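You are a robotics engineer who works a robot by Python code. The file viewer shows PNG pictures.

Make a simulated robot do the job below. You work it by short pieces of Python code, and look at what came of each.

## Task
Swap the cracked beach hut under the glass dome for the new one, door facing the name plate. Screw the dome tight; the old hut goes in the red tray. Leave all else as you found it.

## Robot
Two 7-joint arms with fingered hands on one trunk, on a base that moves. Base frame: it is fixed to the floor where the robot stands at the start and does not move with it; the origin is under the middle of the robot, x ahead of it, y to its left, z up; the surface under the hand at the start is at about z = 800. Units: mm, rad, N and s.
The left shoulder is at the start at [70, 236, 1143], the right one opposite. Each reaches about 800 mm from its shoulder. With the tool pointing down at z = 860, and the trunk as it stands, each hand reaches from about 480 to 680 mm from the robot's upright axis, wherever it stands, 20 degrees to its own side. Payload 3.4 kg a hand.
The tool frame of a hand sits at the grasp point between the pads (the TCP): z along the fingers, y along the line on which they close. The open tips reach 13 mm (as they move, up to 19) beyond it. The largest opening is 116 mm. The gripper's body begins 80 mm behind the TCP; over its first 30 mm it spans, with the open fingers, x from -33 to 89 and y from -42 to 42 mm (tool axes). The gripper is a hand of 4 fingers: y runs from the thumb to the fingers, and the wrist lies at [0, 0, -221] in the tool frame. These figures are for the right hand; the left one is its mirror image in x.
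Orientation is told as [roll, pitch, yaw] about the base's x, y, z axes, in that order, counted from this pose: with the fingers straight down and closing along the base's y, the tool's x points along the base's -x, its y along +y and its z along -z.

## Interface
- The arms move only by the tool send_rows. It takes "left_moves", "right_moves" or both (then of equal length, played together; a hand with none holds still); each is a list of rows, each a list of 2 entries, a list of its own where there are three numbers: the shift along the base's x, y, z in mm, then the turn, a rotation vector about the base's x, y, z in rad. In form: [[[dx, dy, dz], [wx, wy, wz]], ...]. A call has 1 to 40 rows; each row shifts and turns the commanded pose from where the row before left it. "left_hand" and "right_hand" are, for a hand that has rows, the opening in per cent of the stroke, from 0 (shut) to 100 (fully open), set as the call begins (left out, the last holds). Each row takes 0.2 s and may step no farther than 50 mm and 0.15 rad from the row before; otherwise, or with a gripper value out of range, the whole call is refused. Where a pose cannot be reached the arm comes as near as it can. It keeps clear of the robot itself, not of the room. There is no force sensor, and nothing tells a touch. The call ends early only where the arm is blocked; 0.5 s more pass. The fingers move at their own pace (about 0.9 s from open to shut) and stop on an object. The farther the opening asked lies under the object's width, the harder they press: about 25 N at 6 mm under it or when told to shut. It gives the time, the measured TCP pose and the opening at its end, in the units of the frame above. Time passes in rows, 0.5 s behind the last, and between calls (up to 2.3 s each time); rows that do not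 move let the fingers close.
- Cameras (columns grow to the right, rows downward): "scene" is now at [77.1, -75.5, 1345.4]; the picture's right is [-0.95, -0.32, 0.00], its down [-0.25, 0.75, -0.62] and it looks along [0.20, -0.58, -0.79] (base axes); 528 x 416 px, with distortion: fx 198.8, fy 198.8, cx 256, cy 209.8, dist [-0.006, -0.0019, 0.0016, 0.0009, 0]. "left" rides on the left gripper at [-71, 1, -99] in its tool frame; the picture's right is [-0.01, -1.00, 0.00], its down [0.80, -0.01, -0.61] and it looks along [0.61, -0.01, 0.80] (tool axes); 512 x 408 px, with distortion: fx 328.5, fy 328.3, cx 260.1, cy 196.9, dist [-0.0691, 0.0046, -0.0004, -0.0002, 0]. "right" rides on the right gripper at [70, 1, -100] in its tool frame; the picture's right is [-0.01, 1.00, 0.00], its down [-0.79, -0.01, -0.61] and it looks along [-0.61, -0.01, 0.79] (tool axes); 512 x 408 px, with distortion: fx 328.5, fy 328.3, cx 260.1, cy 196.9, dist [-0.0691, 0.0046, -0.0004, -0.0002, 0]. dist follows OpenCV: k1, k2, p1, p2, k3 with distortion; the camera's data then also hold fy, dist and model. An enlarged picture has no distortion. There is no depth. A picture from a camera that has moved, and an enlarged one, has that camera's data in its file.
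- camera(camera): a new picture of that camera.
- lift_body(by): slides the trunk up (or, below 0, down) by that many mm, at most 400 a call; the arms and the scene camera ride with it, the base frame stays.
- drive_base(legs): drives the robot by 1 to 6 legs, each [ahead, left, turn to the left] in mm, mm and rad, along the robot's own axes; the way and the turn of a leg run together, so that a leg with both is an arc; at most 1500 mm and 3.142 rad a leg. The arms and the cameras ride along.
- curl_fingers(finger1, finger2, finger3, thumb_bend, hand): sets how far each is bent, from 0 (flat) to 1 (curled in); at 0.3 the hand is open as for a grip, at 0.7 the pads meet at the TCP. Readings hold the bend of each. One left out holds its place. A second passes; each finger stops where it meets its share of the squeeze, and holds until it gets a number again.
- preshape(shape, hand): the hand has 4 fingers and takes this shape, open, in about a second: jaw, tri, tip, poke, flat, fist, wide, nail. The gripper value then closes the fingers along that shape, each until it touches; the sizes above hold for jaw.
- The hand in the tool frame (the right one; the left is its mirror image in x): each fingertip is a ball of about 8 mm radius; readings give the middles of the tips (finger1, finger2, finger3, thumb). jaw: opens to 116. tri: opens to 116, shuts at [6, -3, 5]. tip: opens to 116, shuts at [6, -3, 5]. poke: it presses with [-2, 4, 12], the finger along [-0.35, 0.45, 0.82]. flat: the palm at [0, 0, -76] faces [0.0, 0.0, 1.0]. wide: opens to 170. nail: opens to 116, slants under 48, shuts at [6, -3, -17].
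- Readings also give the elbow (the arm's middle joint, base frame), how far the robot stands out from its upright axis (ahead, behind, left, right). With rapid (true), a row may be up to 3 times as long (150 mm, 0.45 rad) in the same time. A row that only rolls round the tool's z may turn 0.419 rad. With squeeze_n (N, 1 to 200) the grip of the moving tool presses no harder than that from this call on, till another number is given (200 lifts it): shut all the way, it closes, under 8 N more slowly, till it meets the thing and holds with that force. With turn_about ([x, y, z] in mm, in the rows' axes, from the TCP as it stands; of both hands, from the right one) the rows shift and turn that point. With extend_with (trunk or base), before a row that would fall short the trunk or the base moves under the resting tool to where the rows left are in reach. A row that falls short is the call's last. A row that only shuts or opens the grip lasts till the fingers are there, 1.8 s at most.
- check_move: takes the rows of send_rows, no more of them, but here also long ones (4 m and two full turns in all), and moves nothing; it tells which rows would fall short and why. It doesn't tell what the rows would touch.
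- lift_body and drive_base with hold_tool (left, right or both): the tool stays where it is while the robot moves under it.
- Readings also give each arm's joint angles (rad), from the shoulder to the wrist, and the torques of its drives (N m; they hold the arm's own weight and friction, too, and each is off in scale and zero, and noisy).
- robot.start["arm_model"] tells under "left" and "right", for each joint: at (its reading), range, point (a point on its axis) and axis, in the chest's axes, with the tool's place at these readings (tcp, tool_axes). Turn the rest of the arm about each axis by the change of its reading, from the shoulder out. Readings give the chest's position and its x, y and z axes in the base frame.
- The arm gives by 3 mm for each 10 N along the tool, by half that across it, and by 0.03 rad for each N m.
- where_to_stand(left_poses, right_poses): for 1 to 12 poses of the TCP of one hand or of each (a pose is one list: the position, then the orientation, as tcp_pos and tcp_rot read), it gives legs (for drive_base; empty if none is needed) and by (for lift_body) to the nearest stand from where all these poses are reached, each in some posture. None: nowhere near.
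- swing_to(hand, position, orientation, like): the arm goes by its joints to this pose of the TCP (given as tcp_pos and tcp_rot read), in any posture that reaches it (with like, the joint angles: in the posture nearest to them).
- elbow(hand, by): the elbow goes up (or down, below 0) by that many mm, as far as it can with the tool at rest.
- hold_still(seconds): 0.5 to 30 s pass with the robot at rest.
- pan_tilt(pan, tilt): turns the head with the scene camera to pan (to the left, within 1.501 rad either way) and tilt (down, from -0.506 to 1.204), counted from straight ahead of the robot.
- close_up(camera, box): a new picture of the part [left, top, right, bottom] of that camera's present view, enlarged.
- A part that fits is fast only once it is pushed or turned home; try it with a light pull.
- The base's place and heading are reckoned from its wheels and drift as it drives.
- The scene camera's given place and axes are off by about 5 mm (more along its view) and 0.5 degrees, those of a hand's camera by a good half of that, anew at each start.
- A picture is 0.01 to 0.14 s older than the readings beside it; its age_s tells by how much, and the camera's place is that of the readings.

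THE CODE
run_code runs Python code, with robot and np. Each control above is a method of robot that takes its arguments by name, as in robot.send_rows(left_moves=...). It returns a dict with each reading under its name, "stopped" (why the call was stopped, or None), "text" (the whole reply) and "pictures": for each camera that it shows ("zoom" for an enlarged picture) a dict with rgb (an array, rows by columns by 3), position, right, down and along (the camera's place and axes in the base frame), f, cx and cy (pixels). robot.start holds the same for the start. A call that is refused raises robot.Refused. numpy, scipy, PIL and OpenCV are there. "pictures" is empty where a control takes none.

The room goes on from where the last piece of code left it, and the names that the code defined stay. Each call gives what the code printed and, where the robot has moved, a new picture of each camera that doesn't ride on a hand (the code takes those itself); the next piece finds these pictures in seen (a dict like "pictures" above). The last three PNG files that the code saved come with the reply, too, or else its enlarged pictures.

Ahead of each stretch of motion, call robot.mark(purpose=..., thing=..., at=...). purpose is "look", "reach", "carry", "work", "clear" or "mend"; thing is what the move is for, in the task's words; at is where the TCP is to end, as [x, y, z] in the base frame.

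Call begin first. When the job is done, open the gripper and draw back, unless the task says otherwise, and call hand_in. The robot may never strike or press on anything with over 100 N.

Request:
begin()

```text
The code runs in /workdir/runs/start0.
t: 0.0
left_tcp_pos: [407.6, -58.0, 1020.8]
left_tcp_rot: [0.001, 0.003, 0.0]
left_finger_gap: 116.2
left_shape: jaw
left_bend: [0.3, 0.3, 0.3, 0.3]
left_fingertips: [[-18.7, 66.5, 4.7], [19.4, 65.8, 4.9], [19.2, -65.5, 5.0], [-19.0, -66.3, 4.5]]
left_joint angles: [1.576, 0.072, -1.271, 1.532, -1.58, 1.871, -0.112]
left_joint torques: [11.72, 0.85, 5.42, 0.71, -0.09, -0.02, -0.11]
left_elbow: [343.2, 231.5, 1152.9]
right_tcp_pos: [264.1, -394.4, 1031.2]
right_tcp_rot: [0.001, 0.002, 0.0]
right_finger_gap: 116.0
right_shape: jaw
right_bend: [0.3, 0.3, 0.3, 0.3]
right_fingertips: [[19.1, 66.0, 5.0], [-19.1, 65.7, 5.2], [-19.3, -66.0, 5.2], [19.5, -65.7, 5.2]]
right_joint angles: [0.789, 2.313, -0.611, 2.372, 2.142, -1.426, -1.306]
right_joint torques: [1.2, 5.96, 4.24, -2.52, -0.06, -0.02, 0.09]
right_elbow: [-37.4, -448.4, 1282.3]
trunk travel left (down, up): [-650.0, 290.0]
robot x, y, heading: [-2.0, -0.1, 0.004]
stands out: [503.0, 263.0, 297.0, 523.0]
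chest position: [2.0, -1.3, 1143.1]
chest axes: [[1.0, 0.0, -0.0018], [0.0, 1.0, 0.0016], [0.0018, -0.0016, 1.0]]
head pan, tilt: [-1.244, 0.906]
at 0 s; pictures: scene
```

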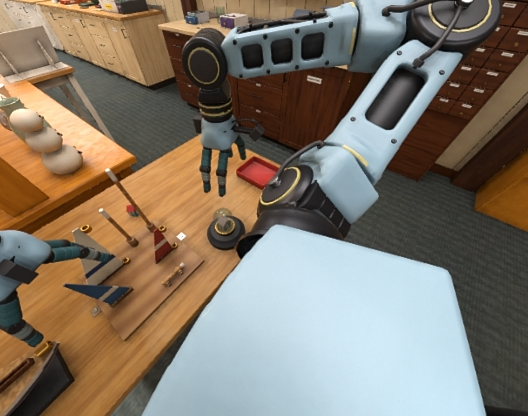

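```python
from PIL import Image
import numpy as np, json
print(robot.start.keys())
print(robot.start["arm_model"])
def save(p,name,scale=1):
    im=Image.fromarray(p['rgb'])
    if scale!=1: im=im.resize((im.width*scale,im.height*scale),Image.LANCZOS)
    im.save(name)
def info(p): return {k:(v if not isinstance(v,np.ndarray) or v.size<10 else v.shape) for k,v in p.items()}
z=robot.close_up(camera="scene",box=[160,140,300,280]); print(z['text']); p0z=z['pictures']['zoom']; save(p0z,'a.png'); print(info(p0z))
r=robot.camera(camera="right"); p0r=r['pictures']['right']; save(p0r,'b.png',2); print(info(p0r))
l=robot.camera(camera="left"); p0l=l['pictures']['left']; save(p0l,'c.png',2)
```

```text
dict_keys(['stopped', 'text', 't', 'left_tcp_pos', 'left_tcp_rot', 'left_finger_gap', 'left_shape', 'left_bend', 'left_fingertips', 'left_joint angles', 'left_joint torques', 'left_elbow', 'right_tcp_pos', 'right_tcp_rot', 'right_finger_gap', 'right_shape', 'right_bend', 'right_fingertips', 'right_joint angles', 'right_joint torques', 'right_elbow', 'trunk travel left (down, up)', 'robot x, y, heading', 'stands out', 'chest position', 'chest axes', 'head pan, tilt', 'pictures', 'arm_model'])
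{'left': {'at': [1.57533, 0.07156, -1.27077, 1.53153, -1.579, 1.87047, -0.11135], 'range': [[-1.15192, 2.96706], [-0.40143, 2.56563], [-2.56563, 2.56563], [0.03491, 2.51327], [-2.86234, 2.86234], [-2.00713, 2.00713], [-3.00197, 3.00197]], 'point': [[68.0, 171.0, -0.1], [68.0, 237.9, -0.2], [149.8, 243.7, 0.3], [342.7, 230.1, 10.0], [381.4, 141.1, 38.8], [403.2, -54.7, 100.2], [403.4, -54.9, 45.2]], 'axis': [[0.0, -1.0, 0.0016], [-0.0062, 0.0016, 1.0], [-0.9974, -0.0715, -0.0061], [0.0271, -0.2963, -0.9547], [-0.1055, 0.9489, -0.2974], [0.9938, 0.1112, 0.0023], [-0.0025, 0.002, 1.0]], 'slides': [False, False, False, False, False, False, False], 'tcp': [403.8, -55.2, -121.3], 'tool_axes': [[-1.0, -0.0001, -0.0025], [-0.0001, 1.0, -0.002], [0.0025, -0.002, -1.0]]}, 'right': {'at': [0.78941, 2.31186, -0.61034, 2.37155, 2.14187, -1.42628, -1.30551], 'range': [[-1.15192, 2.96706], [-0.40143, 2.56563], [-2.56563, 2.56563], [0.03491, 2.51327], [-2.86234, 2.86234], [-2.00713, 2.00713], [-3.00197, 3.00197]], 'point': [[68.0, -167.4, 0.5], [68.0, -234.3, 0.6], [28.6, -294.8, 39.6], [-38.2, -446.9, 138.9], [63.0, -444.4, 140.5], [260.2, -390.7, 111.1], [260.3, -390.8, 56.1]], 'axis': [[0.0, -1.0, 0.0016], [-0.7031, -0.0011, -0.7111], [-0.4801, -0.737, 0.4758], [-0.0269, 0.5545, 0.8317], [0.9551, 0.2599, -0.1424], [0.2629, -0.9648, 0.0019], [0.0021, -0.0014, -1.0]], 'slides': [False, False, False, False, False, False, False], 'tcp': [260.6, -391.0, -110.3], 'tool_axes': [[-1.0, -0.0006, -0.0021], [-0.0006, 1.0, -0.0014], [0.0021, -0.0014, -1.0]]}}
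2.98 times; it has an f, cx and cy of its own
{'position': array([  77.1,  -75.5, 1345.4]), 'right': array([-0.9475, -0.3199,  0.0012]), 'down': array([-0.2528,  0.7465, -0.6155]), 'along': array([ 0.196 , -0.5835, -0.7881]), 'f': 592.7, 'cx': 342.0, 'cy': 209.2, 'age_s': 0.025, 'rgb': (419, 528, 3)}
{'position': array([ 194.2, -392.3, 1129.2]), 'right': array([0.0089, 1.    , 0.0022]), 'down': array([ 0.7957, -0.0084,  0.6056]), 'along': array([ 0.6056, -0.0036, -0.7958]), 'f': 328.5, 'cx': 260.1, 'cy': 196.9, 'fy': 328.3, 'dist': array([-0.0691,  0.0046, -0.0004, -0.0002,  0.    ]), 'model': 'radial', 'age_s': 0.041, 'rgb': (408, 512, 3)}
at 0 s; pictures: a.png, b.png, c.png
```

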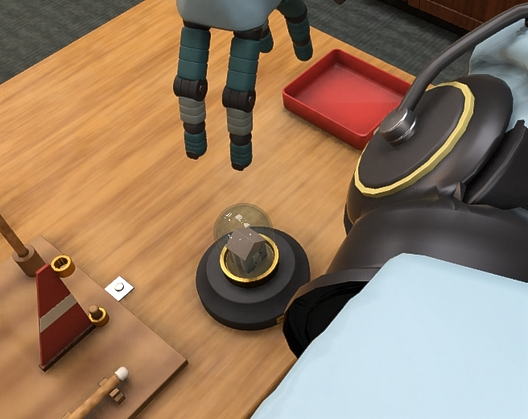

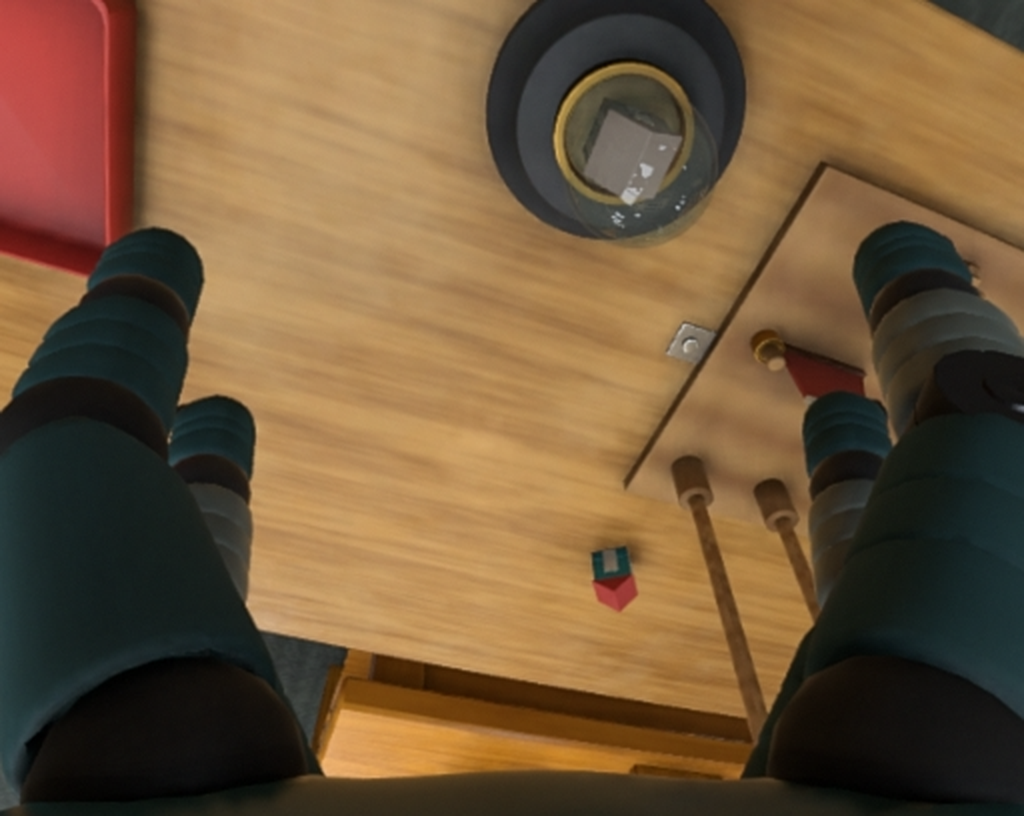

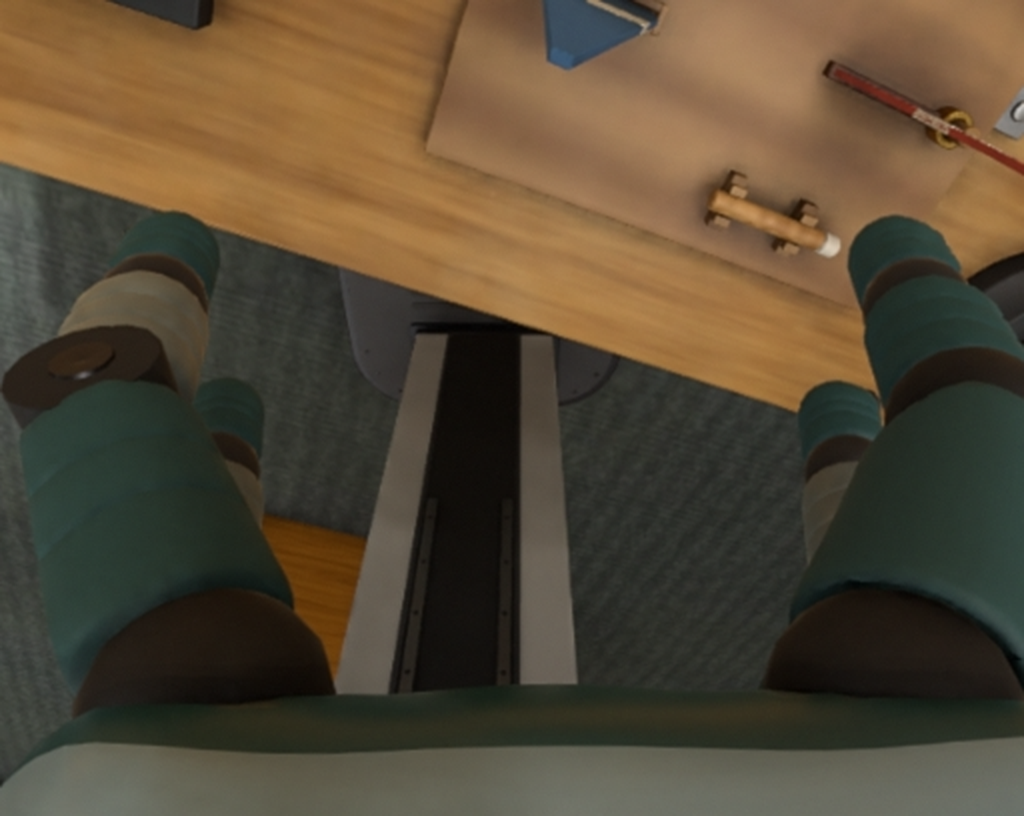

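```python
import cv2
def ray(p,u,v):
    if 'dist' in p and p.get('dist') is not None:
        K=np.array([[p['f'],0,p['cx']],[0,p.get('fy',p['f']),p['cy']],[0,0,1]])
        xy=cv2.undistortPoints(np.array([[[u,v]]],float),K,np.array(p['dist'],float))[0,0]
    else: xy=np.array([(u-p['cx'])/p['f'],(v-p['cy'])/p['f']])
    d=np.array(p['right'])*xy[0]+np.array(p['down'])*xy[1]+np.array(p['along'])
    return np.array(p['position'],float),d/np.linalg.norm(d)
def onz(p,u,v,z):
    o,d=ray(p,u,v); return o+d*(z-o[2])/d[2]
def proj(p,P):
    P=np.atleast_2d(np.array(P,float))-np.array(p['position'])
    R=np.array([p['right'],p['down'],p['along']]); c=P@R.T
    x=c[:,0]/c[:,2]; y=c[:,1]/c[:,2]
    if 'dist' in p and p.get('dist') is not None:
        k1,k2,p1,p2,k3=p['dist']; r2=x*x+y*y; f=1+k1*r2+k2*r2*r2+k3*r2**3
        x,y=x*f+2*p1*x*y+p2*(r2+2*x*x), y*f+p1*(r2+2*y*y)+2*p2*x*y
    return np.stack([p['f']*x+p['cx'],p.get('fy',p['f'])*y+p['cy']],1)
def tri(obs):
    A=np.zeros((3,3));b=np.zeros(3); rs=[]
    for p,u,v in obs:
        o,d=ray(p,u,v); M=np.eye(3)-np.outer(d,d); A+=M;b+=M@o; rs.append((o,M))
    X=np.linalg.solve(A,b); return X,[np.linalg.norm(M@(X-o)) for o,M in rs]
def zoom(cam,box,name=None,scale=2):
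    p=robot.close_up(camera=cam,box=box)['pictures']['zoom']
    if name: save(p,name,scale)
    return p
zs_d=zoom('scene',[190,195,260,255],'a.png')
zr_d=zoom('right',[235,0,385,125],'b.png')
zr_h=zoom('right',[270,255,345,315],'c.png')
print(info(zs_d),info(zr_d),info(zr_h))
```

```text
{'position': array([  77.1,  -75.5, 1345.4]), 'right': array([-0.9475, -0.3199,  0.0012]), 'down': array([-0.2528,  0.7465, -0.6155]), 'along': array([ 0.196 , -0.5835, -0.7881]), 'f': 1385.4, 'cx': 480.2, 'cy': 103.3, 'age_s': 0.025, 'rgb': (419, 528, 3)} {'position': array([ 194.2, -392.3, 1129.2]), 'right': array([0.0089, 1.    , 0.0022]), 'down': array([ 0.7957, -0.0084,  0.6056]), 'along': array([ 0.6056, -0.0036, -0.7958]), 'f': 1018.9, 'cx': 94.9, 'cy': 633.5, 'age_s': 0.041, 'rgb': (410, 512, 3)} {'position': array([ 194.2, -392.3, 1129.2]), 'right': array([0.0089, 1.    , 0.0022]), 'down': array([ 0.7957, -0.0084,  0.6056]), 'along': array([ 0.6056, -0.0036, -0.7958]), 'f': 2185.7, 'cx': -63.6, 'cy': -388.1, 'age_s': 0.041, 'rgb': (410, 512, 3)}
at 0 s; pictures: a.png, b.png, c.png
```

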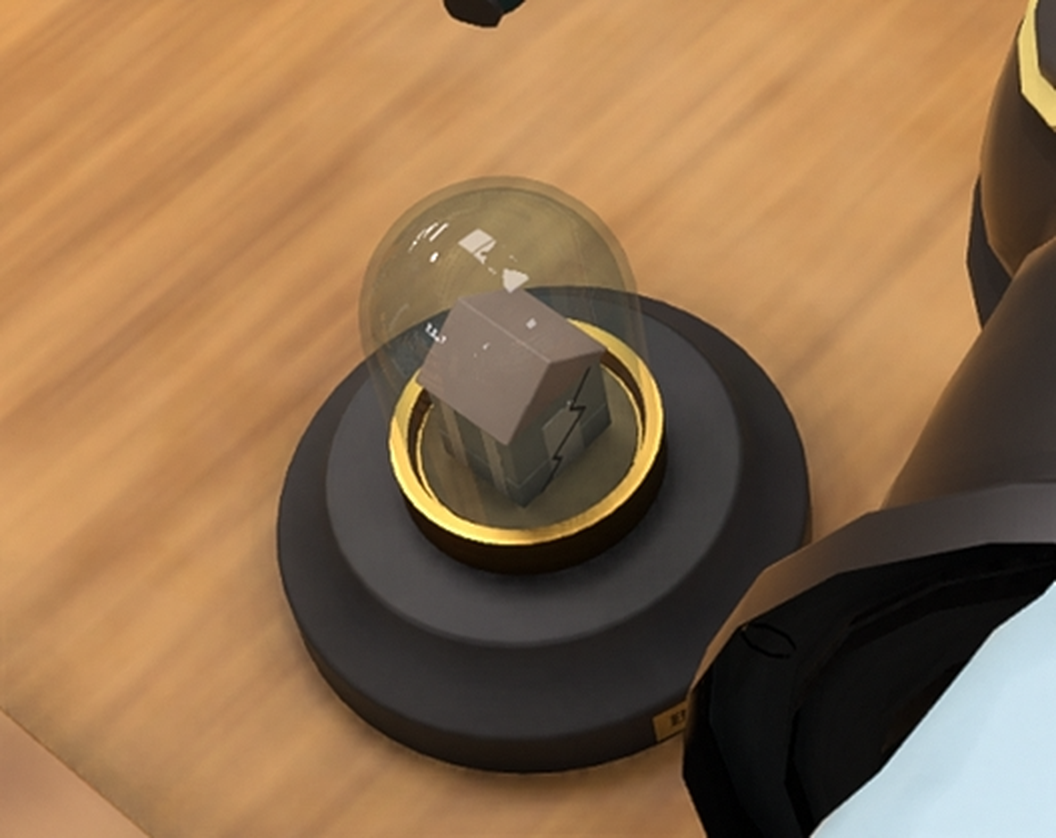

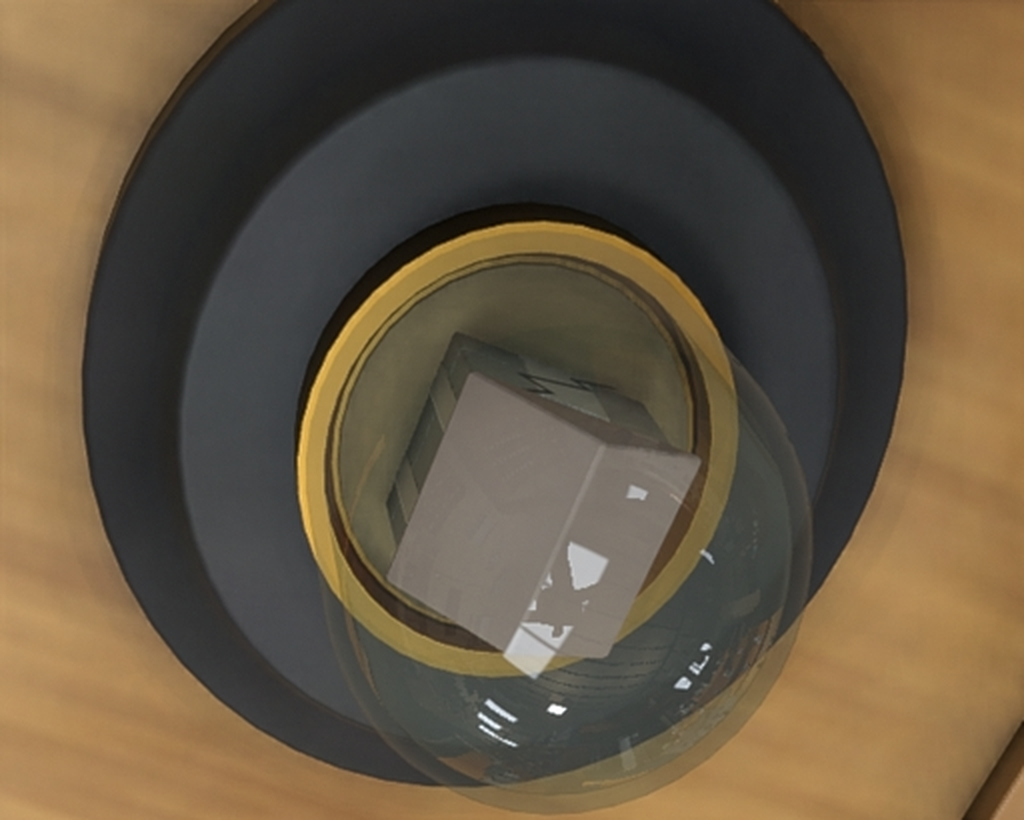

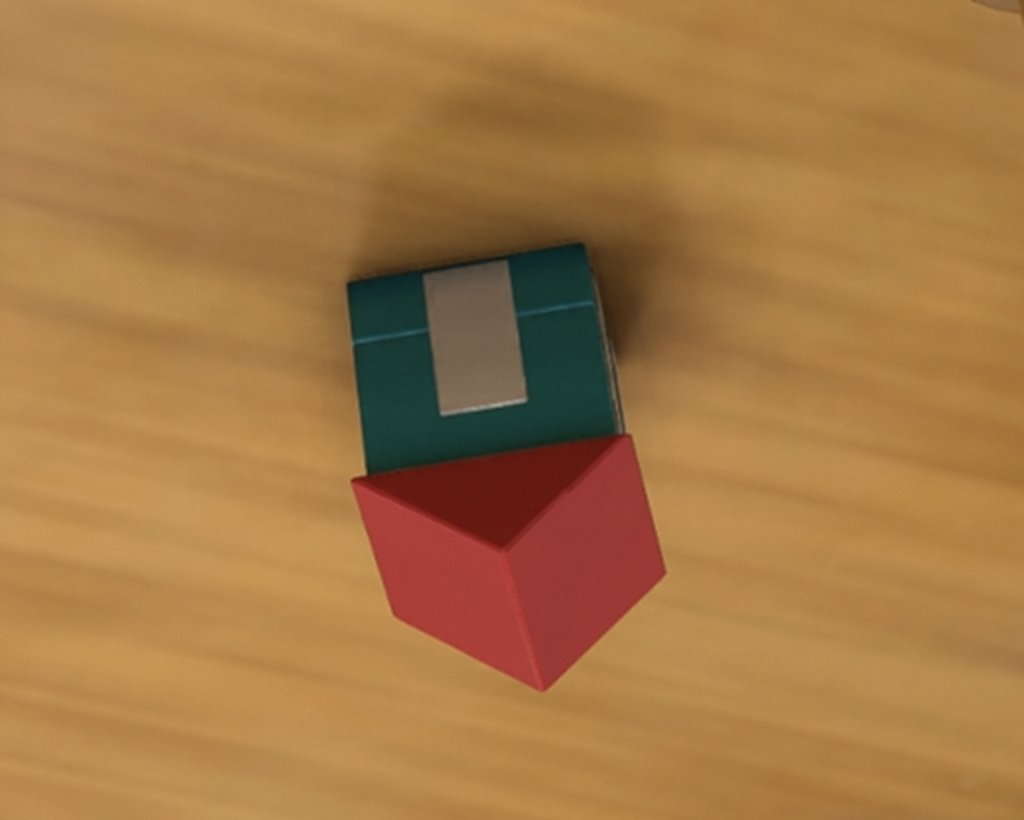

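```python
zs_h=zoom('scene',[110,190,160,230],'a.png')
zs_a=zoom('scene',[20,140,230,330],'b.png')
zs_t=zoom('scene',[220,140,300,210],'c.png')
print(info(zs_h),info(zs_a),info(zs_t))
# old hut: front gable apex, front-eave corners
for nm,a,b in [('apex front',(549,362),(601,444)),('apex back',(465,301),(512,648)),('eave front +y',(508,443),(699,459)),('eave front -y',(604,350),(470,373)),('eave back +y',(417,379),(608,655))]:
    print(nm,tri([(zs_d,a[0]/2,a[1]/2),(zr_d,b[0]/2,b[1]/2)]))
```

```text
{'position': array([  77.1,  -75.5, 1345.4]), 'right': array([-0.9475, -0.3199,  0.0012]), 'down': array([-0.2528,  0.7465, -0.6155]), 'along': array([ 0.196 , -0.5835, -0.7881]), 'f': 2067.5, 'cx': 1528.1, 'cy': 208.7, 'age_s': 0.025, 'rgb': (419, 528, 3)} {'position': array([  77.1,  -75.5, 1345.4]), 'right': array([-0.9475, -0.3199,  0.0012]), 'down': array([-0.2528,  0.7465, -0.6155]), 'along': array([ 0.196 , -0.5835, -0.7881]), 'f': 430.3, 'cx': 552.5, 'cy': 154.8, 'age_s': 0.025, 'rgb': (419, 528, 3)} {'position': array([  77.1,  -75.5, 1345.4]), 'right': array([-0.9475, -0.3199,  0.0012]), 'down': array([-0.2528,  0.7465, -0.6155]), 'along': array([ 0.196 , -0.5835, -0.7881]), 'f': 1185.4, 'cx': 240.2, 'cy': 417.4, 'age_s': 0.025, 'rgb': (419, 528, 3)}
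apex front (array([ 256.7063267 , -347.03768909,  893.38193137]), [np.float64(2.2951929418679677), np.float64(2.2951929418679957)])
apex back (array([ 278.89516453, -355.02026428,  894.38533891]), [np.float64(2.7145898587916277), np.float64(2.7145898587916837)])
eave front +y (array([ 261.26283697, -333.25291343,  882.07552712]), [np.float64(2.630837176548709), np.float64(2.6308371765487735)])
eave front -y (array([ 252.07086104, -360.60504498,  881.18038185]), [np.float64(2.334722094613716), np.float64(2.334722094613715)])
eave back +y (array([ 284.53745087, -341.20972714,  882.87167274]), [np.float64(2.3839207613970976), np.float64(2.383920761397024)])
at 0 s; pictures: a.png, b.png, c.png
```

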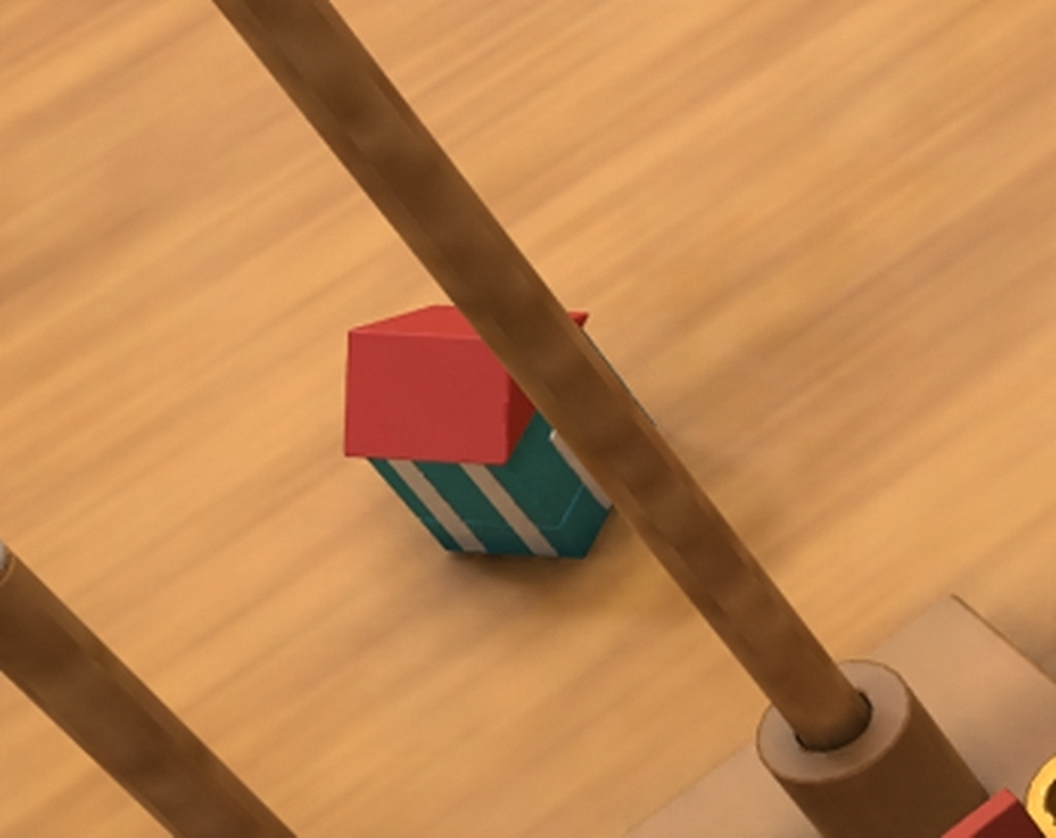

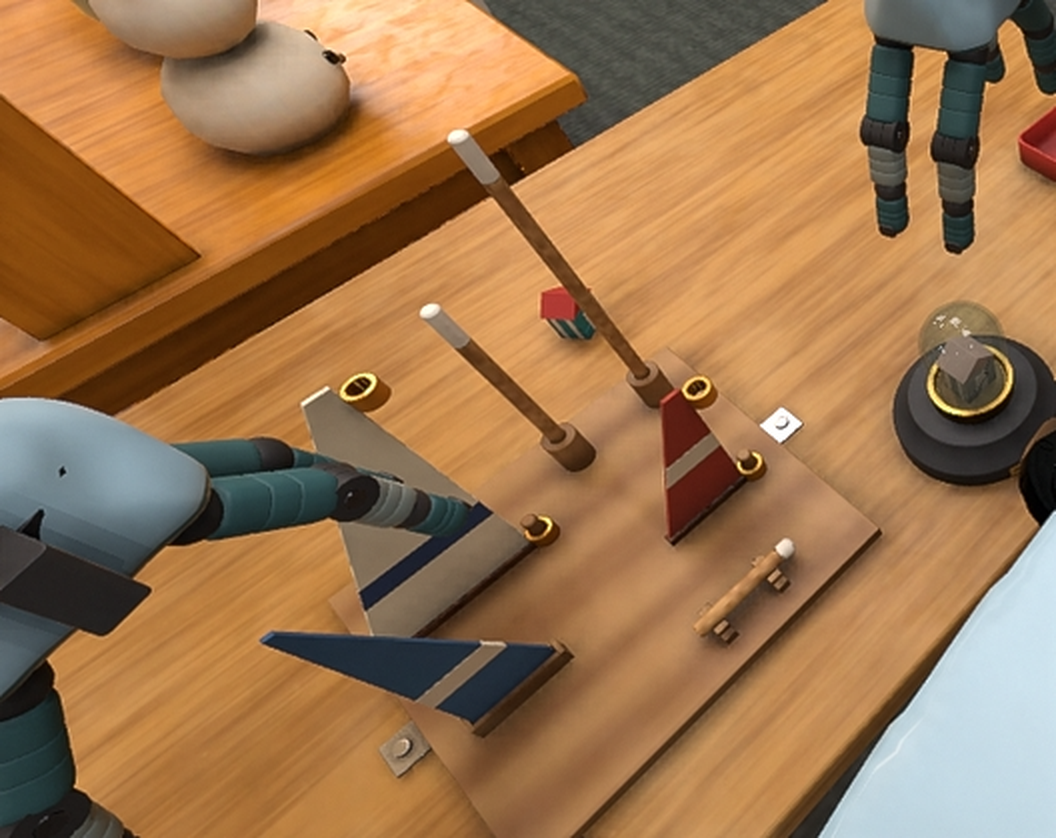

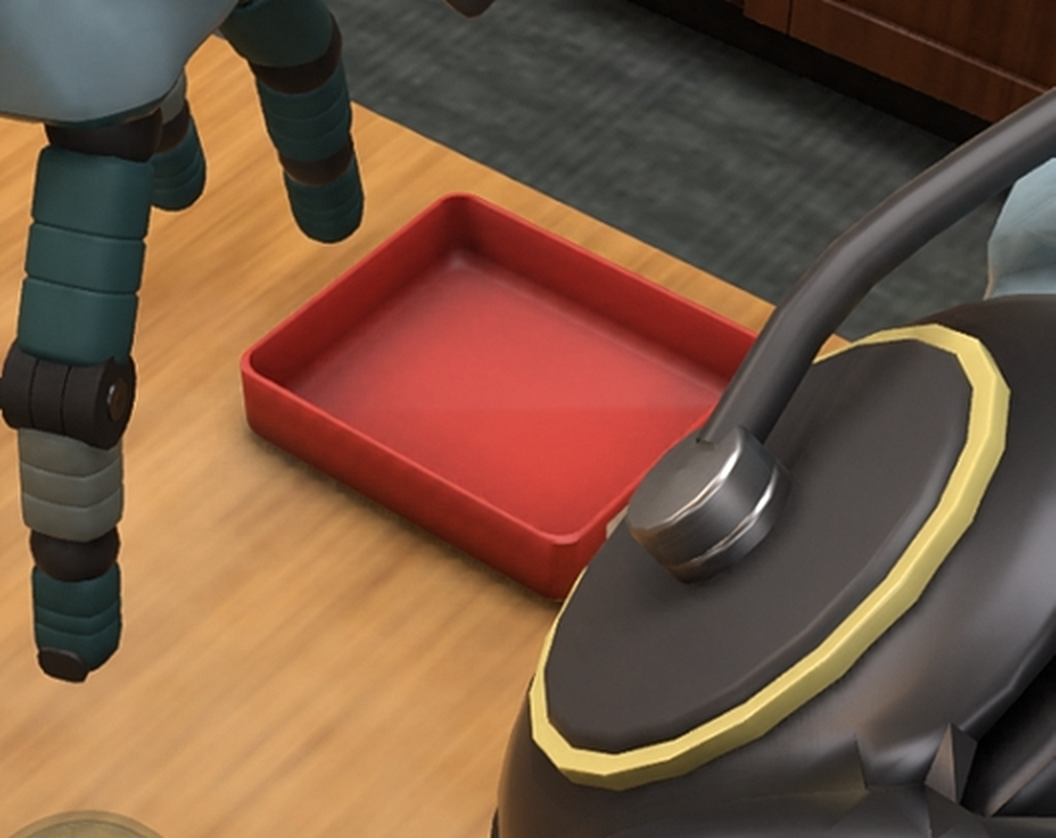

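```python
# new hut
for nm,a,b in [('eave front +y',(506,463),(630,434)),('eave back +y',(346,456),(666,573)),('apex back',(350,331),(543,691)),('eave front -y',(588,313),(351,480)),('bottom front +y',(585,558),(583,243))]:
    print(nm,tri([(zs_h,a[0]/2,a[1]/2),(zr_h,b[0]/2,b[1]/2)]))
print('screw',tri([(zs_a,783/2,423/2),(p0r,690/2,344/2)]))
print('corner1',tri([(zs_a,882/2,531/2),(p0r,826/2,166/2)]))
print('corner2',tri([(zs_a,668/2,347/2),(p0r,627/2,488/2)]))
print('mast socket top',tri([(zs_a,643/2,377/2),(p0r,695/2,497/2)]))
print('mast2 socket top',tri([(zs_a,560/2,438/2),(p0r,782/2,520/2)]))
for nm,uv in [('tray',(243,362)),('tray',(460,194)),('tray',(563,545))]:
    print(nm,onz(zs_t,uv[0]/2,uv[1]/2,828))
print('tray bottom',onz(zs_t,247/2,425/2,800),onz(zs_t,560/2,600/2,800))
ps=robot.start['pictures']['scene']
print('edge near',onz(zs_a,930/2,680/2,800),onz(p0l,0,82,800),onz(p0l,400,205,800),onz(p0r,465,0,800))
print('edge far',onz(zs_a,580/2,147/2,800),onz(zs_a,828/2,0,800))
print('edge right',onz(zs_t,353/2,102/2,800),onz(zs_t,775/2,305/2,800))
z1=zoom('right',[0,0,130,160],'a.png'); z2=zoom('right',[290,150,450,400],'b.png'); z3=zoom('left',[380,0,512,220],'c.png')
```

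```text
eave front +y (array([ 571.0445969 , -315.58411706,  841.74231664]), [np.float64(1.2880291313258216), np.float64(1.2880291313257513)])
eave back +y (array([ 595.95148795, -309.19043617,  841.0249594 ]), [np.float64(1.2975334603463131), np.float64(1.2975334603461548)])
apex back (array([ 599.92911848, -323.62946777,  852.95912792]), [np.float64(1.1688301420324465), np.float64(1.1688301420322722)])
eave front -y (array([ 578.86539549, -344.27844845,  841.64094958]), [np.float64(1.1051192349007344), np.float64(1.1051192349008274)])
bottom front +y (array([ 572.82387315, -316.77743548,  814.83584588]), [np.float64(1.4536826173395894), np.float64(1.453682617339899)])
screw (array([ 393.40632434, -297.67049472,  818.39563863]), [np.float64(2.4848589594713753), np.float64(2.484858959471452)])
corner1 (array([ 290.5336234 , -247.09113735,  819.2149557 ]), [np.float64(3.91295061050126), np.float64(3.9129506105013108)])
corner2 (array([ 503.58649042, -324.1470658 ,  824.49650712]), [np.float64(0.7656965214993308), np.float64(0.7656965214991038)])
mast socket top (array([ 486.80694863, -286.54312099,  847.73407706]), [np.float64(1.966620746761794), np.float64(1.966620746761869)])
mast2 socket top (array([ 506.51433493, -228.04785527,  849.88529518]), [np.float64(2.138267119770602), np.float64(2.1382671197708274)])
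tray [ 342.45241519 -620.00752705  828.        ]
tray [ 303.85132321 -726.688004    828.        ]
tray [ 217.83481543 -573.35609836  828.        ]
tray bottom [ 343.45110089 -620.27148325  800.        ] [ 219.0375092  -576.69738275  800.        ]
edge near [ 222.02151252 -177.59303915  800.        ] [376.04854066 204.72079563 800.        ] [ 221.63908216 -236.71713121  800.        ] [ 224.11952287 -207.4717747   800.        ]
edge far [ 743.52297707 -504.81169009  800.        ] [ 646.4048081  -795.97310981  800.        ]
edge right [ 373.60419121 -802.54063377  800.        ] [ 190.09911881 -738.01663253  800.        ]
at 0 s; pictures: a.png, b.png, c.png
```

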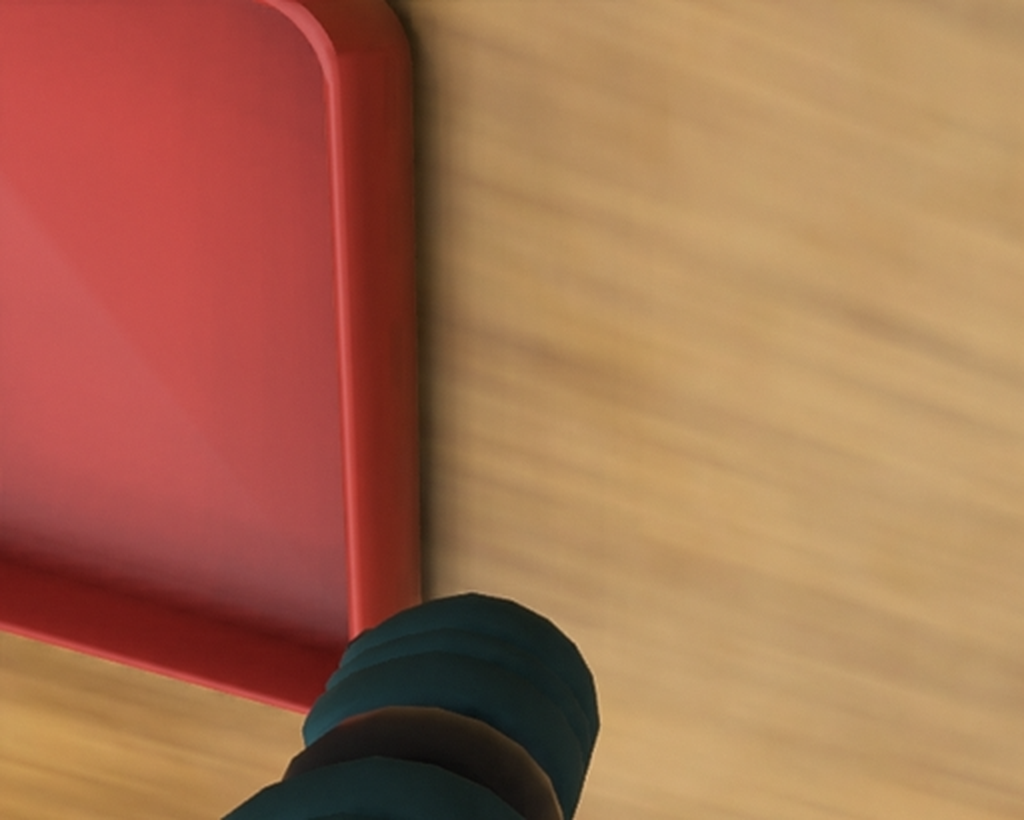

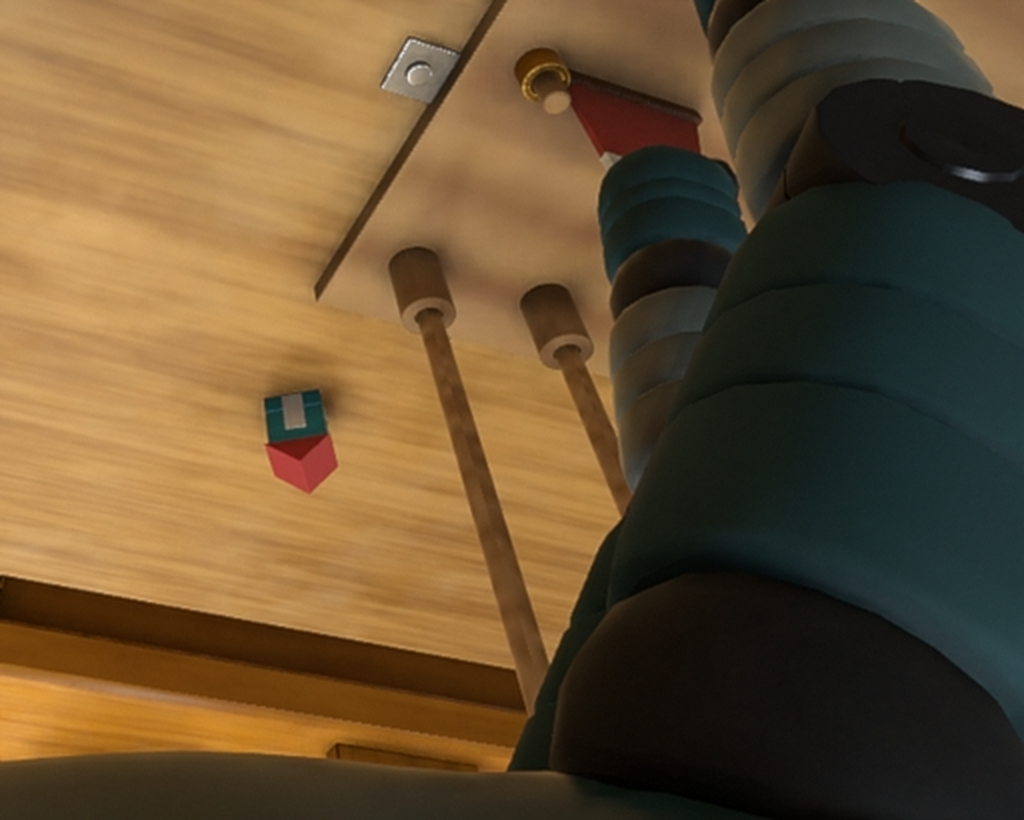

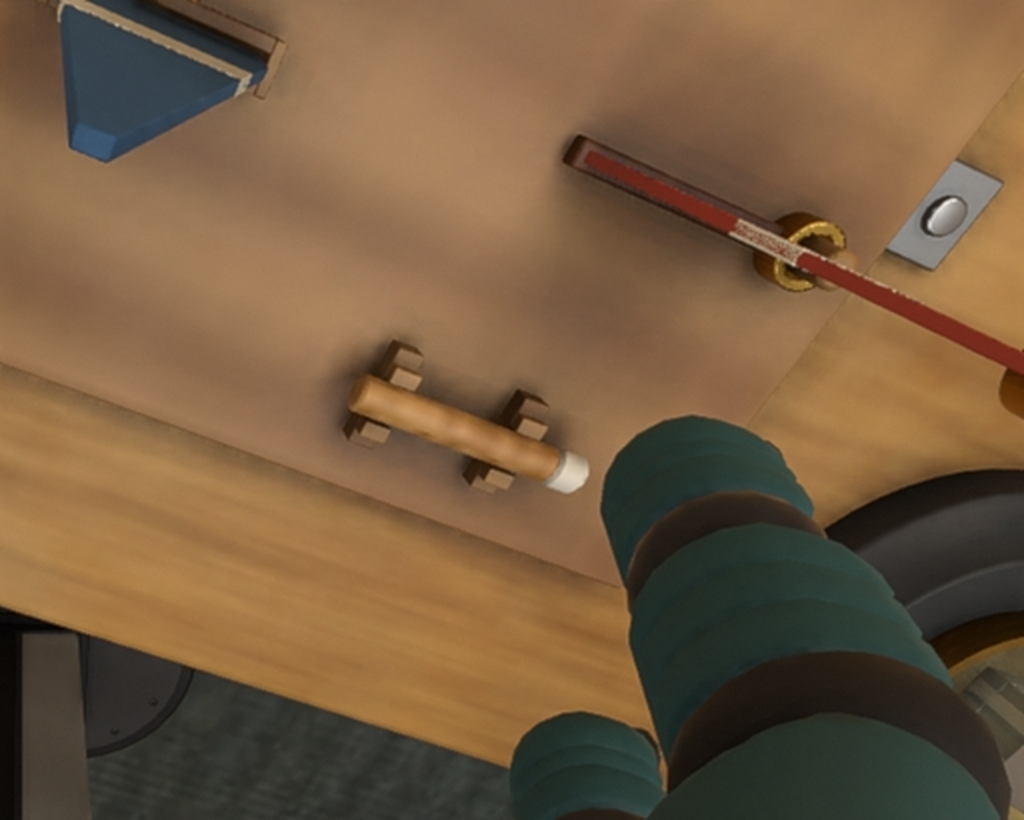

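```python
print(info(p0l)); print(r['text'])
print('screw',tri([(z3,944/2,215/2),(z2,419/2,73/2)]),tri([(z3,944/2,215/2),(zs_a,783/2,423/2)]),tri([(z3,944/2,215/2),(zs_a,783/2,423/2),(z2,419/2,73/2)]))
print('white tip',tri([(z3,574/2,473/2),(zs_a,785/2,547/2)]))
print('board corner left',onz(p0l,427/2,149/2,823))
# mast tops: vertical above sockets
for nm,uv,xy in [('mast1',(459,136),(486.8,-286.5)),('mast2',(431,311),(506.5,-228))]:
    o,d=ray(zs_a,uv[0]/2,uv[1]/2); t=np.dot(np.array(xy)-o[:2],d[:2])/np.dot(d[:2],d[:2]); print(nm,o+t*d)
print('red sail foot',onz(zs_a,672/2,542/2,823),'ring',onz(zs_a,750/2,472/2,830))
o,d=ray(zs_a,699/2,386/2); xy=onz(zs_a,750/2,472/2,830)[:2]; t=np.dot(xy-o[:2],d[:2])/np.dot(d[:2],d[:2]); print('red top',o+t*d)
print('beige ring',onz(zs_a,541/2,535/2,830)); o,d=ray(zs_a,361/2,386/2); xy=onz(zs_a,541/2,535/2,830)[:2]; t=np.dot(xy-o[:2],d[:2])/np.dot(d[:2],d[:2]); print('beige top',o+t*d)
print('blue foot',onz(zs_a,565/2,648/2,826),onz(zs_a,478/2,730/2,826))
```

```text
{'position': array([ 477.6,  -57.6, 1119.6]), 'right': array([ 0.0099, -1.    , -0.0014]), 'down': array([-0.7936, -0.0086,  0.6084]), 'along': array([-0.6083, -0.0049, -0.7937]), 'f': 328.5, 'cx': 260.1, 'cy': 196.9, 'fy': 328.3, 'dist': array([-0.0691,  0.0046, -0.0004, -0.0002,  0.    ]), 'model': 'radial', 'age_s': 0.043, 'rgb': (408, 512, 3)}
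taken
screw (array([ 406.68794063, -293.94318468,  805.38164163]), [np.float64(1.411650685957838), np.float64(1.4116506859576983)]) (array([ 405.05216337, -306.45971121,  792.50873103]), [np.float64(1.3629111354942214), np.float64(1.362911135494181)]) (array([ 403.6212601 , -297.81993388,  804.4948852 ]), [np.float64(3.897987201033125), np.float64(6.907876215208479), np.float64(4.822625923821372)])
white tip (array([ 340.83910975, -217.18654982,  816.3548094 ]), [np.float64(1.0882456326141476), np.float64(1.0882456326141035)])
board corner left [387.50295356 -16.5049572  823.        ]
mast1 [ 486.72028481 -286.65464003 1061.19451565]
mast2 [ 506.68058403 -227.48960066  983.44454143]
red sail foot [ 407.77574333 -196.37835549  823.        ] ring [ 384.22983505 -252.47855311  830.        ]
red top [ 382.3388398  -255.68200942  930.59293158]
beige ring [ 484.35644522 -172.24222843  830.        ]
beige top [ 483.89957849 -174.12664014  999.62143826]
blue foot [ 425.3174287  -120.46212482  826.        ] [440.71309879 -68.71729059 826.        ]
at 0 s; pictures: none, as the robot has not moved
```

```python
zs_f=zoom('scene',[190,130,260,205],'a.png'); zs_b=zoom('scene',[120,215,210,300],'b.png'); zs_c=zoom('scene',[55,265,145,345],'c.png')
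```

```text
at 0 s; pictures: a.png, b.png, c.png
```

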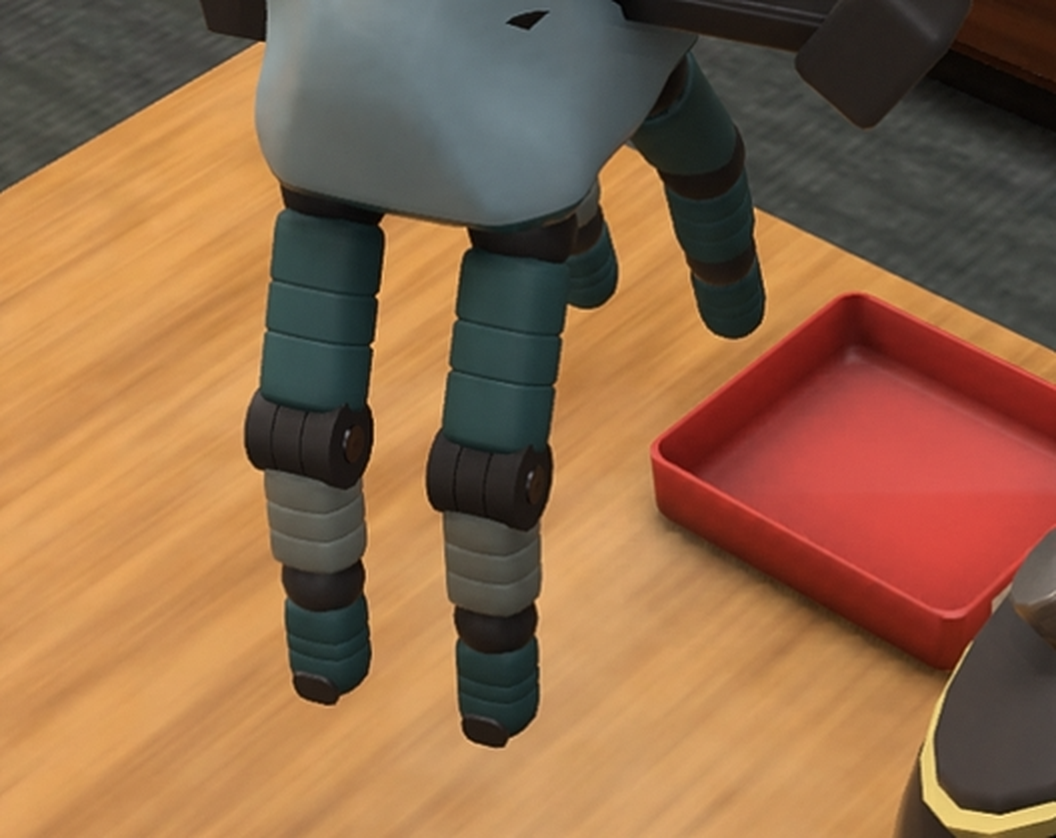

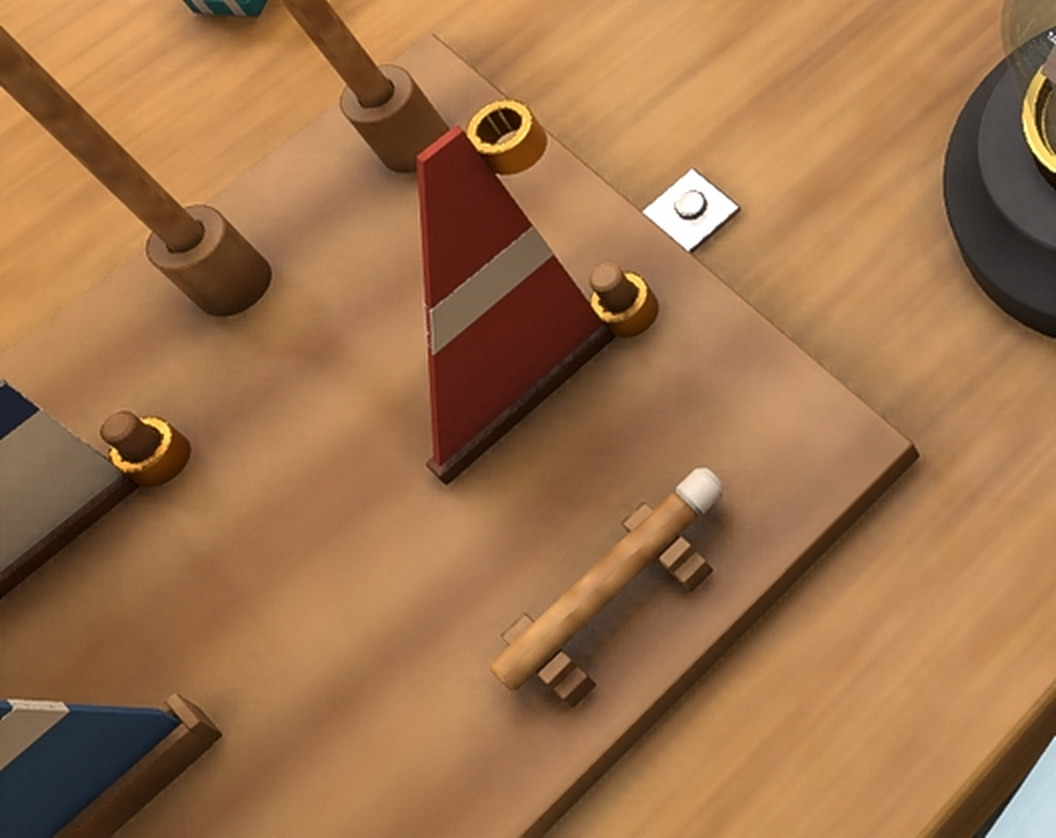

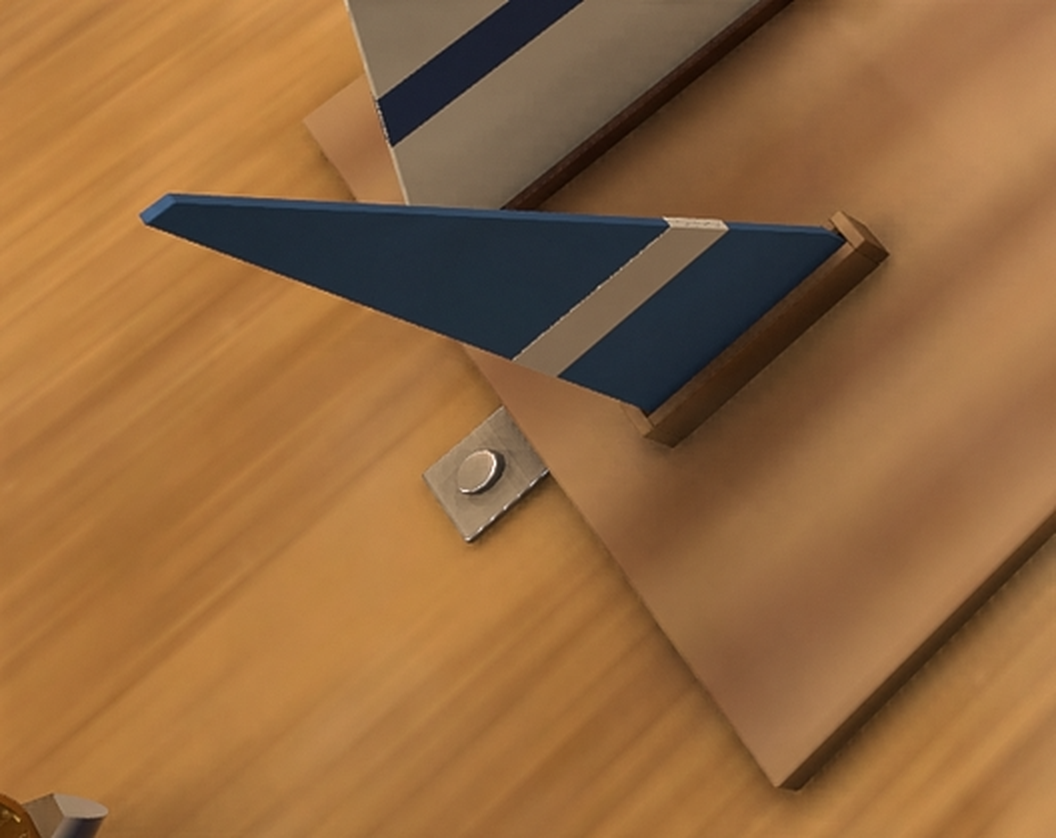

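```python
from scipy.optimize import least_squares
from scipy.spatial.transform import Rotation as Rot
def adj(p,d):
    q=dict(p); R=np.array([p['right'],p['down'],p['along']]).T
    R2=R@Rot.from_rotvec(d[3:6]).as_matrix()
    q['position']=np.array(p['position'])+R@d[:3]; q['right'],q['down'],q['along']=R2.T
    return q
O={ # name: list of (cam, pic, u, v in the doubled picture)
'tabA':[('s',zs_b,693,169),('r',z2,381,88),('l',z3,959,160)],
'tabB':[('s',zs_b,740,207),('r',z2,409,37),('l',z3,1003,183)],
'screw':[('s',zs_b,690,202),('r',z2,419,74),('l',z3,947,217)],
'c1':[('s',zs_b,912,444),('r',p0r,827,167)],
'c2':[('s',zs_b,434,34),('r',z2,318,301)],
'c3':[('s',zs_c,779,787),('l',p0l,427,149)],
'peg':[('s',zs_b,606,276),('r',z2,557,101)],
'bluetop1':[('s',zs_c,174,194),('l',z3,105,162)],
'bluetop2':[('s',zs_c,139,216),('l',z3,77,124)],
'bluefoot':[('s',zs_c,889,254),('l',z3,262,97)],
'h1':[('s',zs_h,506,463),('r',zr_h,630,434)],
'h2':[('s',zs_h,346,456),('r',zr_h,666,573)],
'h3':[('s',zs_h,350,331),('r',zr_h,543,691)],
'h4':[('s',zs_h,588,313),('r',zr_h,351,480)],
'h5':[('s',zs_h,585,558),('r',zr_h,583,243)],
'o1':[('s',zs_d,549,362),('r',zr_d,601,444)],
'o3':[('s',zs_d,508,443),('r',zr_d,699,459)],
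'o4':[('s',zs_d,604,350),('r',zr_d,470,373)],
'o5':[('s',zs_d,417,379),('r',zr_d,608,655)],
'f1':[('s',zs_f,497,700),('r',p0r,908,272)],
'f4':[('s',zs_f,729,302),('r',p0r,150,280)],
'f3':[('s',zs_f,586,275),('r',p0r,214,437)],
'f2':[('s',zs_f,328,657),('r',p0r,846,433)],
}
tcp=np.array(robot.start['right_tcp_pos'])
known={'f1':tcp+[-19,66,-5],'f2':tcp+[19,66,-5],'f3':tcp+[19,-66,-5],'f4':tcp+[-19,-66,-5]}
names=list(O); X0=np.array([tri([(p,u/2,v/2) for c,p,u,v in O[n]])[0] for n in names])
def res(x,show=False):
    D={'s':x[:6],'r':x[6:12],'l':x[12:18]}; X=dict(zip(names,x[18:].reshape(-1,3))); out=[]
    for n in names:
        for c,p,u,v in O[n]:
            e=(proj(adj(p,D[c]),X[n])[0]-[u/2,v/2])
            s=0.8 if p['f']>400 else 0.6
            if n[0]=='f': s=3
            out+=list(e/s)
            if show: print(n,c,e.round(1),X[n].round(1))
    out+=list(x[:6]/[4,4,7,.008,.008,.008]); out+=list(x[6:12]/[2.5,2.5,4,.005,.005,.005]); out+=list(x[12:18]/[2.5,2.5,4,.005,.005,.005])
    for n in known: out+=list((X[n]-known[n])/2.5)
    out+=[(X['c1'][2]-X['c2'][2])/.5,(X['c1'][2]-X['c3'][2])/.5,(X['tabA'][2]-X['tabB'][2])/.3,(X['tabA'][2]-X['h5'][2]-2)/1.]
    return np.array(out)
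sol=least_squares(res,np.r_[np.zeros(18),X0.ravel()],loss='soft_l1'); res(sol.x,True); print(sol.x[:18].reshape(3,6).round(4))
D0={'s':sol.x[:6],'r':sol.x[6:12],'l':sol.x[12:18]}
```

```text
tabA s [0.  5.5] [ 415.  -310.1  794.4]
tabA r [ 0.5 -2.6] [ 415.  -310.1  794.4]
tabA l [14.1 -0.2] [ 415.  -310.1  794.4]
tabB s [ -3.  -19.2] [ 404.6 -318.4  794.2]
tabB r [-22.7  11.4] [ 404.6 -318.4  794.2]
tabB l [-2.8  9.7] [ 404.6 -318.4  794.2]
screw s [ 1.4 -0. ] [ 403.7 -298.   805.8]
screw r [2.3 0. ] [ 403.7 -298.   805.8]
screw l [ 0.2 -0.5] [ 403.7 -298.   805.8]
c1 s [-0.5  0. ] [ 298.1 -246.9  806.8]
c1 r [-0.2 -0.5] [ 298.1 -246.9  806.8]
c2 s [ 0.2 -0.1] [ 522.2 -326.8  806.7]
c2 r [0.3 0.4] [ 522.2 -326.8  806.7]
c3 s [-0.   0.1] [379.1 -12.5 806.8]
c3 l [ 0.1 -0. ] [379.1 -12.5 806.8]
peg s [0.2 0.1] [ 399.4 -257.2  830.5]
peg r [-0.   0.2] [ 399.4 -257.2  830.5]
bluetop1 s [-0.3  3.1] [447.9 -67.1 977. ]
bluetop1 l [ 1.1 -0. ] [447.9 -67.1 977. ]
bluetop2 s [ 0.2 -0.8] [451.8 -63.3 976.7]
bluetop2 l [-0.6  0. ] [451.8 -63.3 976.7]
bluefoot s [ 0.2 -1.1] [ 430.6 -114.   811.9]
bluefoot l [-1.6 -0. ] [ 430.6 -114.   811.9]
h1 s [0.  0.1] [ 592.5 -317.5  823.4]
h1 r [-0.   0.1] [ 592.5 -317.5  823.4]
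h2 s [-0.1 -0.1] [ 618.6 -310.9  822.6]
h2 r [ 0.  -0.1] [ 618.6 -310.9  822.6]
h3 s [-0.1 -0.1] [ 622.9 -325.9  835.1]
h3 r [ 0.  -0.1] [ 622.9 -325.9  835.1]
h4 s [0.1 0.2] [ 601.4 -347.6  822.8]
h4 r [-0.1  0.2] [ 601.4 -347.6  822.8]
h5 s [-0.2  0.1] [ 595.  -319.   794.6]
h5 r [-0.2 -0.2] [ 595.  -319.   794.6]
o1 s [0.5 0.1] [ 262.3 -349.1  881.4]
o1 r [0.  0.2] [ 262.3 -349.1  881.4]
o3 s [-0.8 -0.2] [ 267.2 -334.9  869.7]
o3 r [-0.1 -0.4] [ 267.2 -334.9  869.7]
o4 s [0.9 0.2] [ 257.4 -363.3  868.7]
o4 r [0.1 0.3] [ 257.4 -363.3  868.7]
o5 s [-0.2 -0.1] [ 291.4 -343.2  869.9]
o5 r [-0.  -0.1] [ 291.4 -343.2  869.9]
f1 s [-1.  -0.5] [ 245.4 -328.8 1026.1]
f1 r [ 0.2 -1.1] [ 245.4 -328.8 1026.1]
f4 s [0.9 0.4] [ 246.3 -460.  1026.4]
f4 r [-0.1  0.2] [ 246.3 -460.  1026.4]
f3 s [-0.3 -0. ] [ 282.9 -459.7 1025.7]
f3 r [-0.5  0. ] [ 282.9 -459.7 1025.7]
f2 s [-0.5 -0.3] [ 282.5 -328.9 1025.6]
f2 r [ 0.3 -0.1] [ 282.5 -328.9 1025.6]
[[-1.8810e+00  2.2503e+00 -3.1075e+00 -8.0000e-04 -5.1000e-03 -5.0000e-04]
 [-1.9454e+00 -4.1560e-01  2.5537e+00  2.7000e-03 -8.6000e-03 -3.5000e-03]
 [-3.4930e-01  3.6902e+00 -2.8688e+00 -3.0000e-03 -2.9000e-03  8.0000e-04]]
at 0 s; pictures: none, as the robot has not moved
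```

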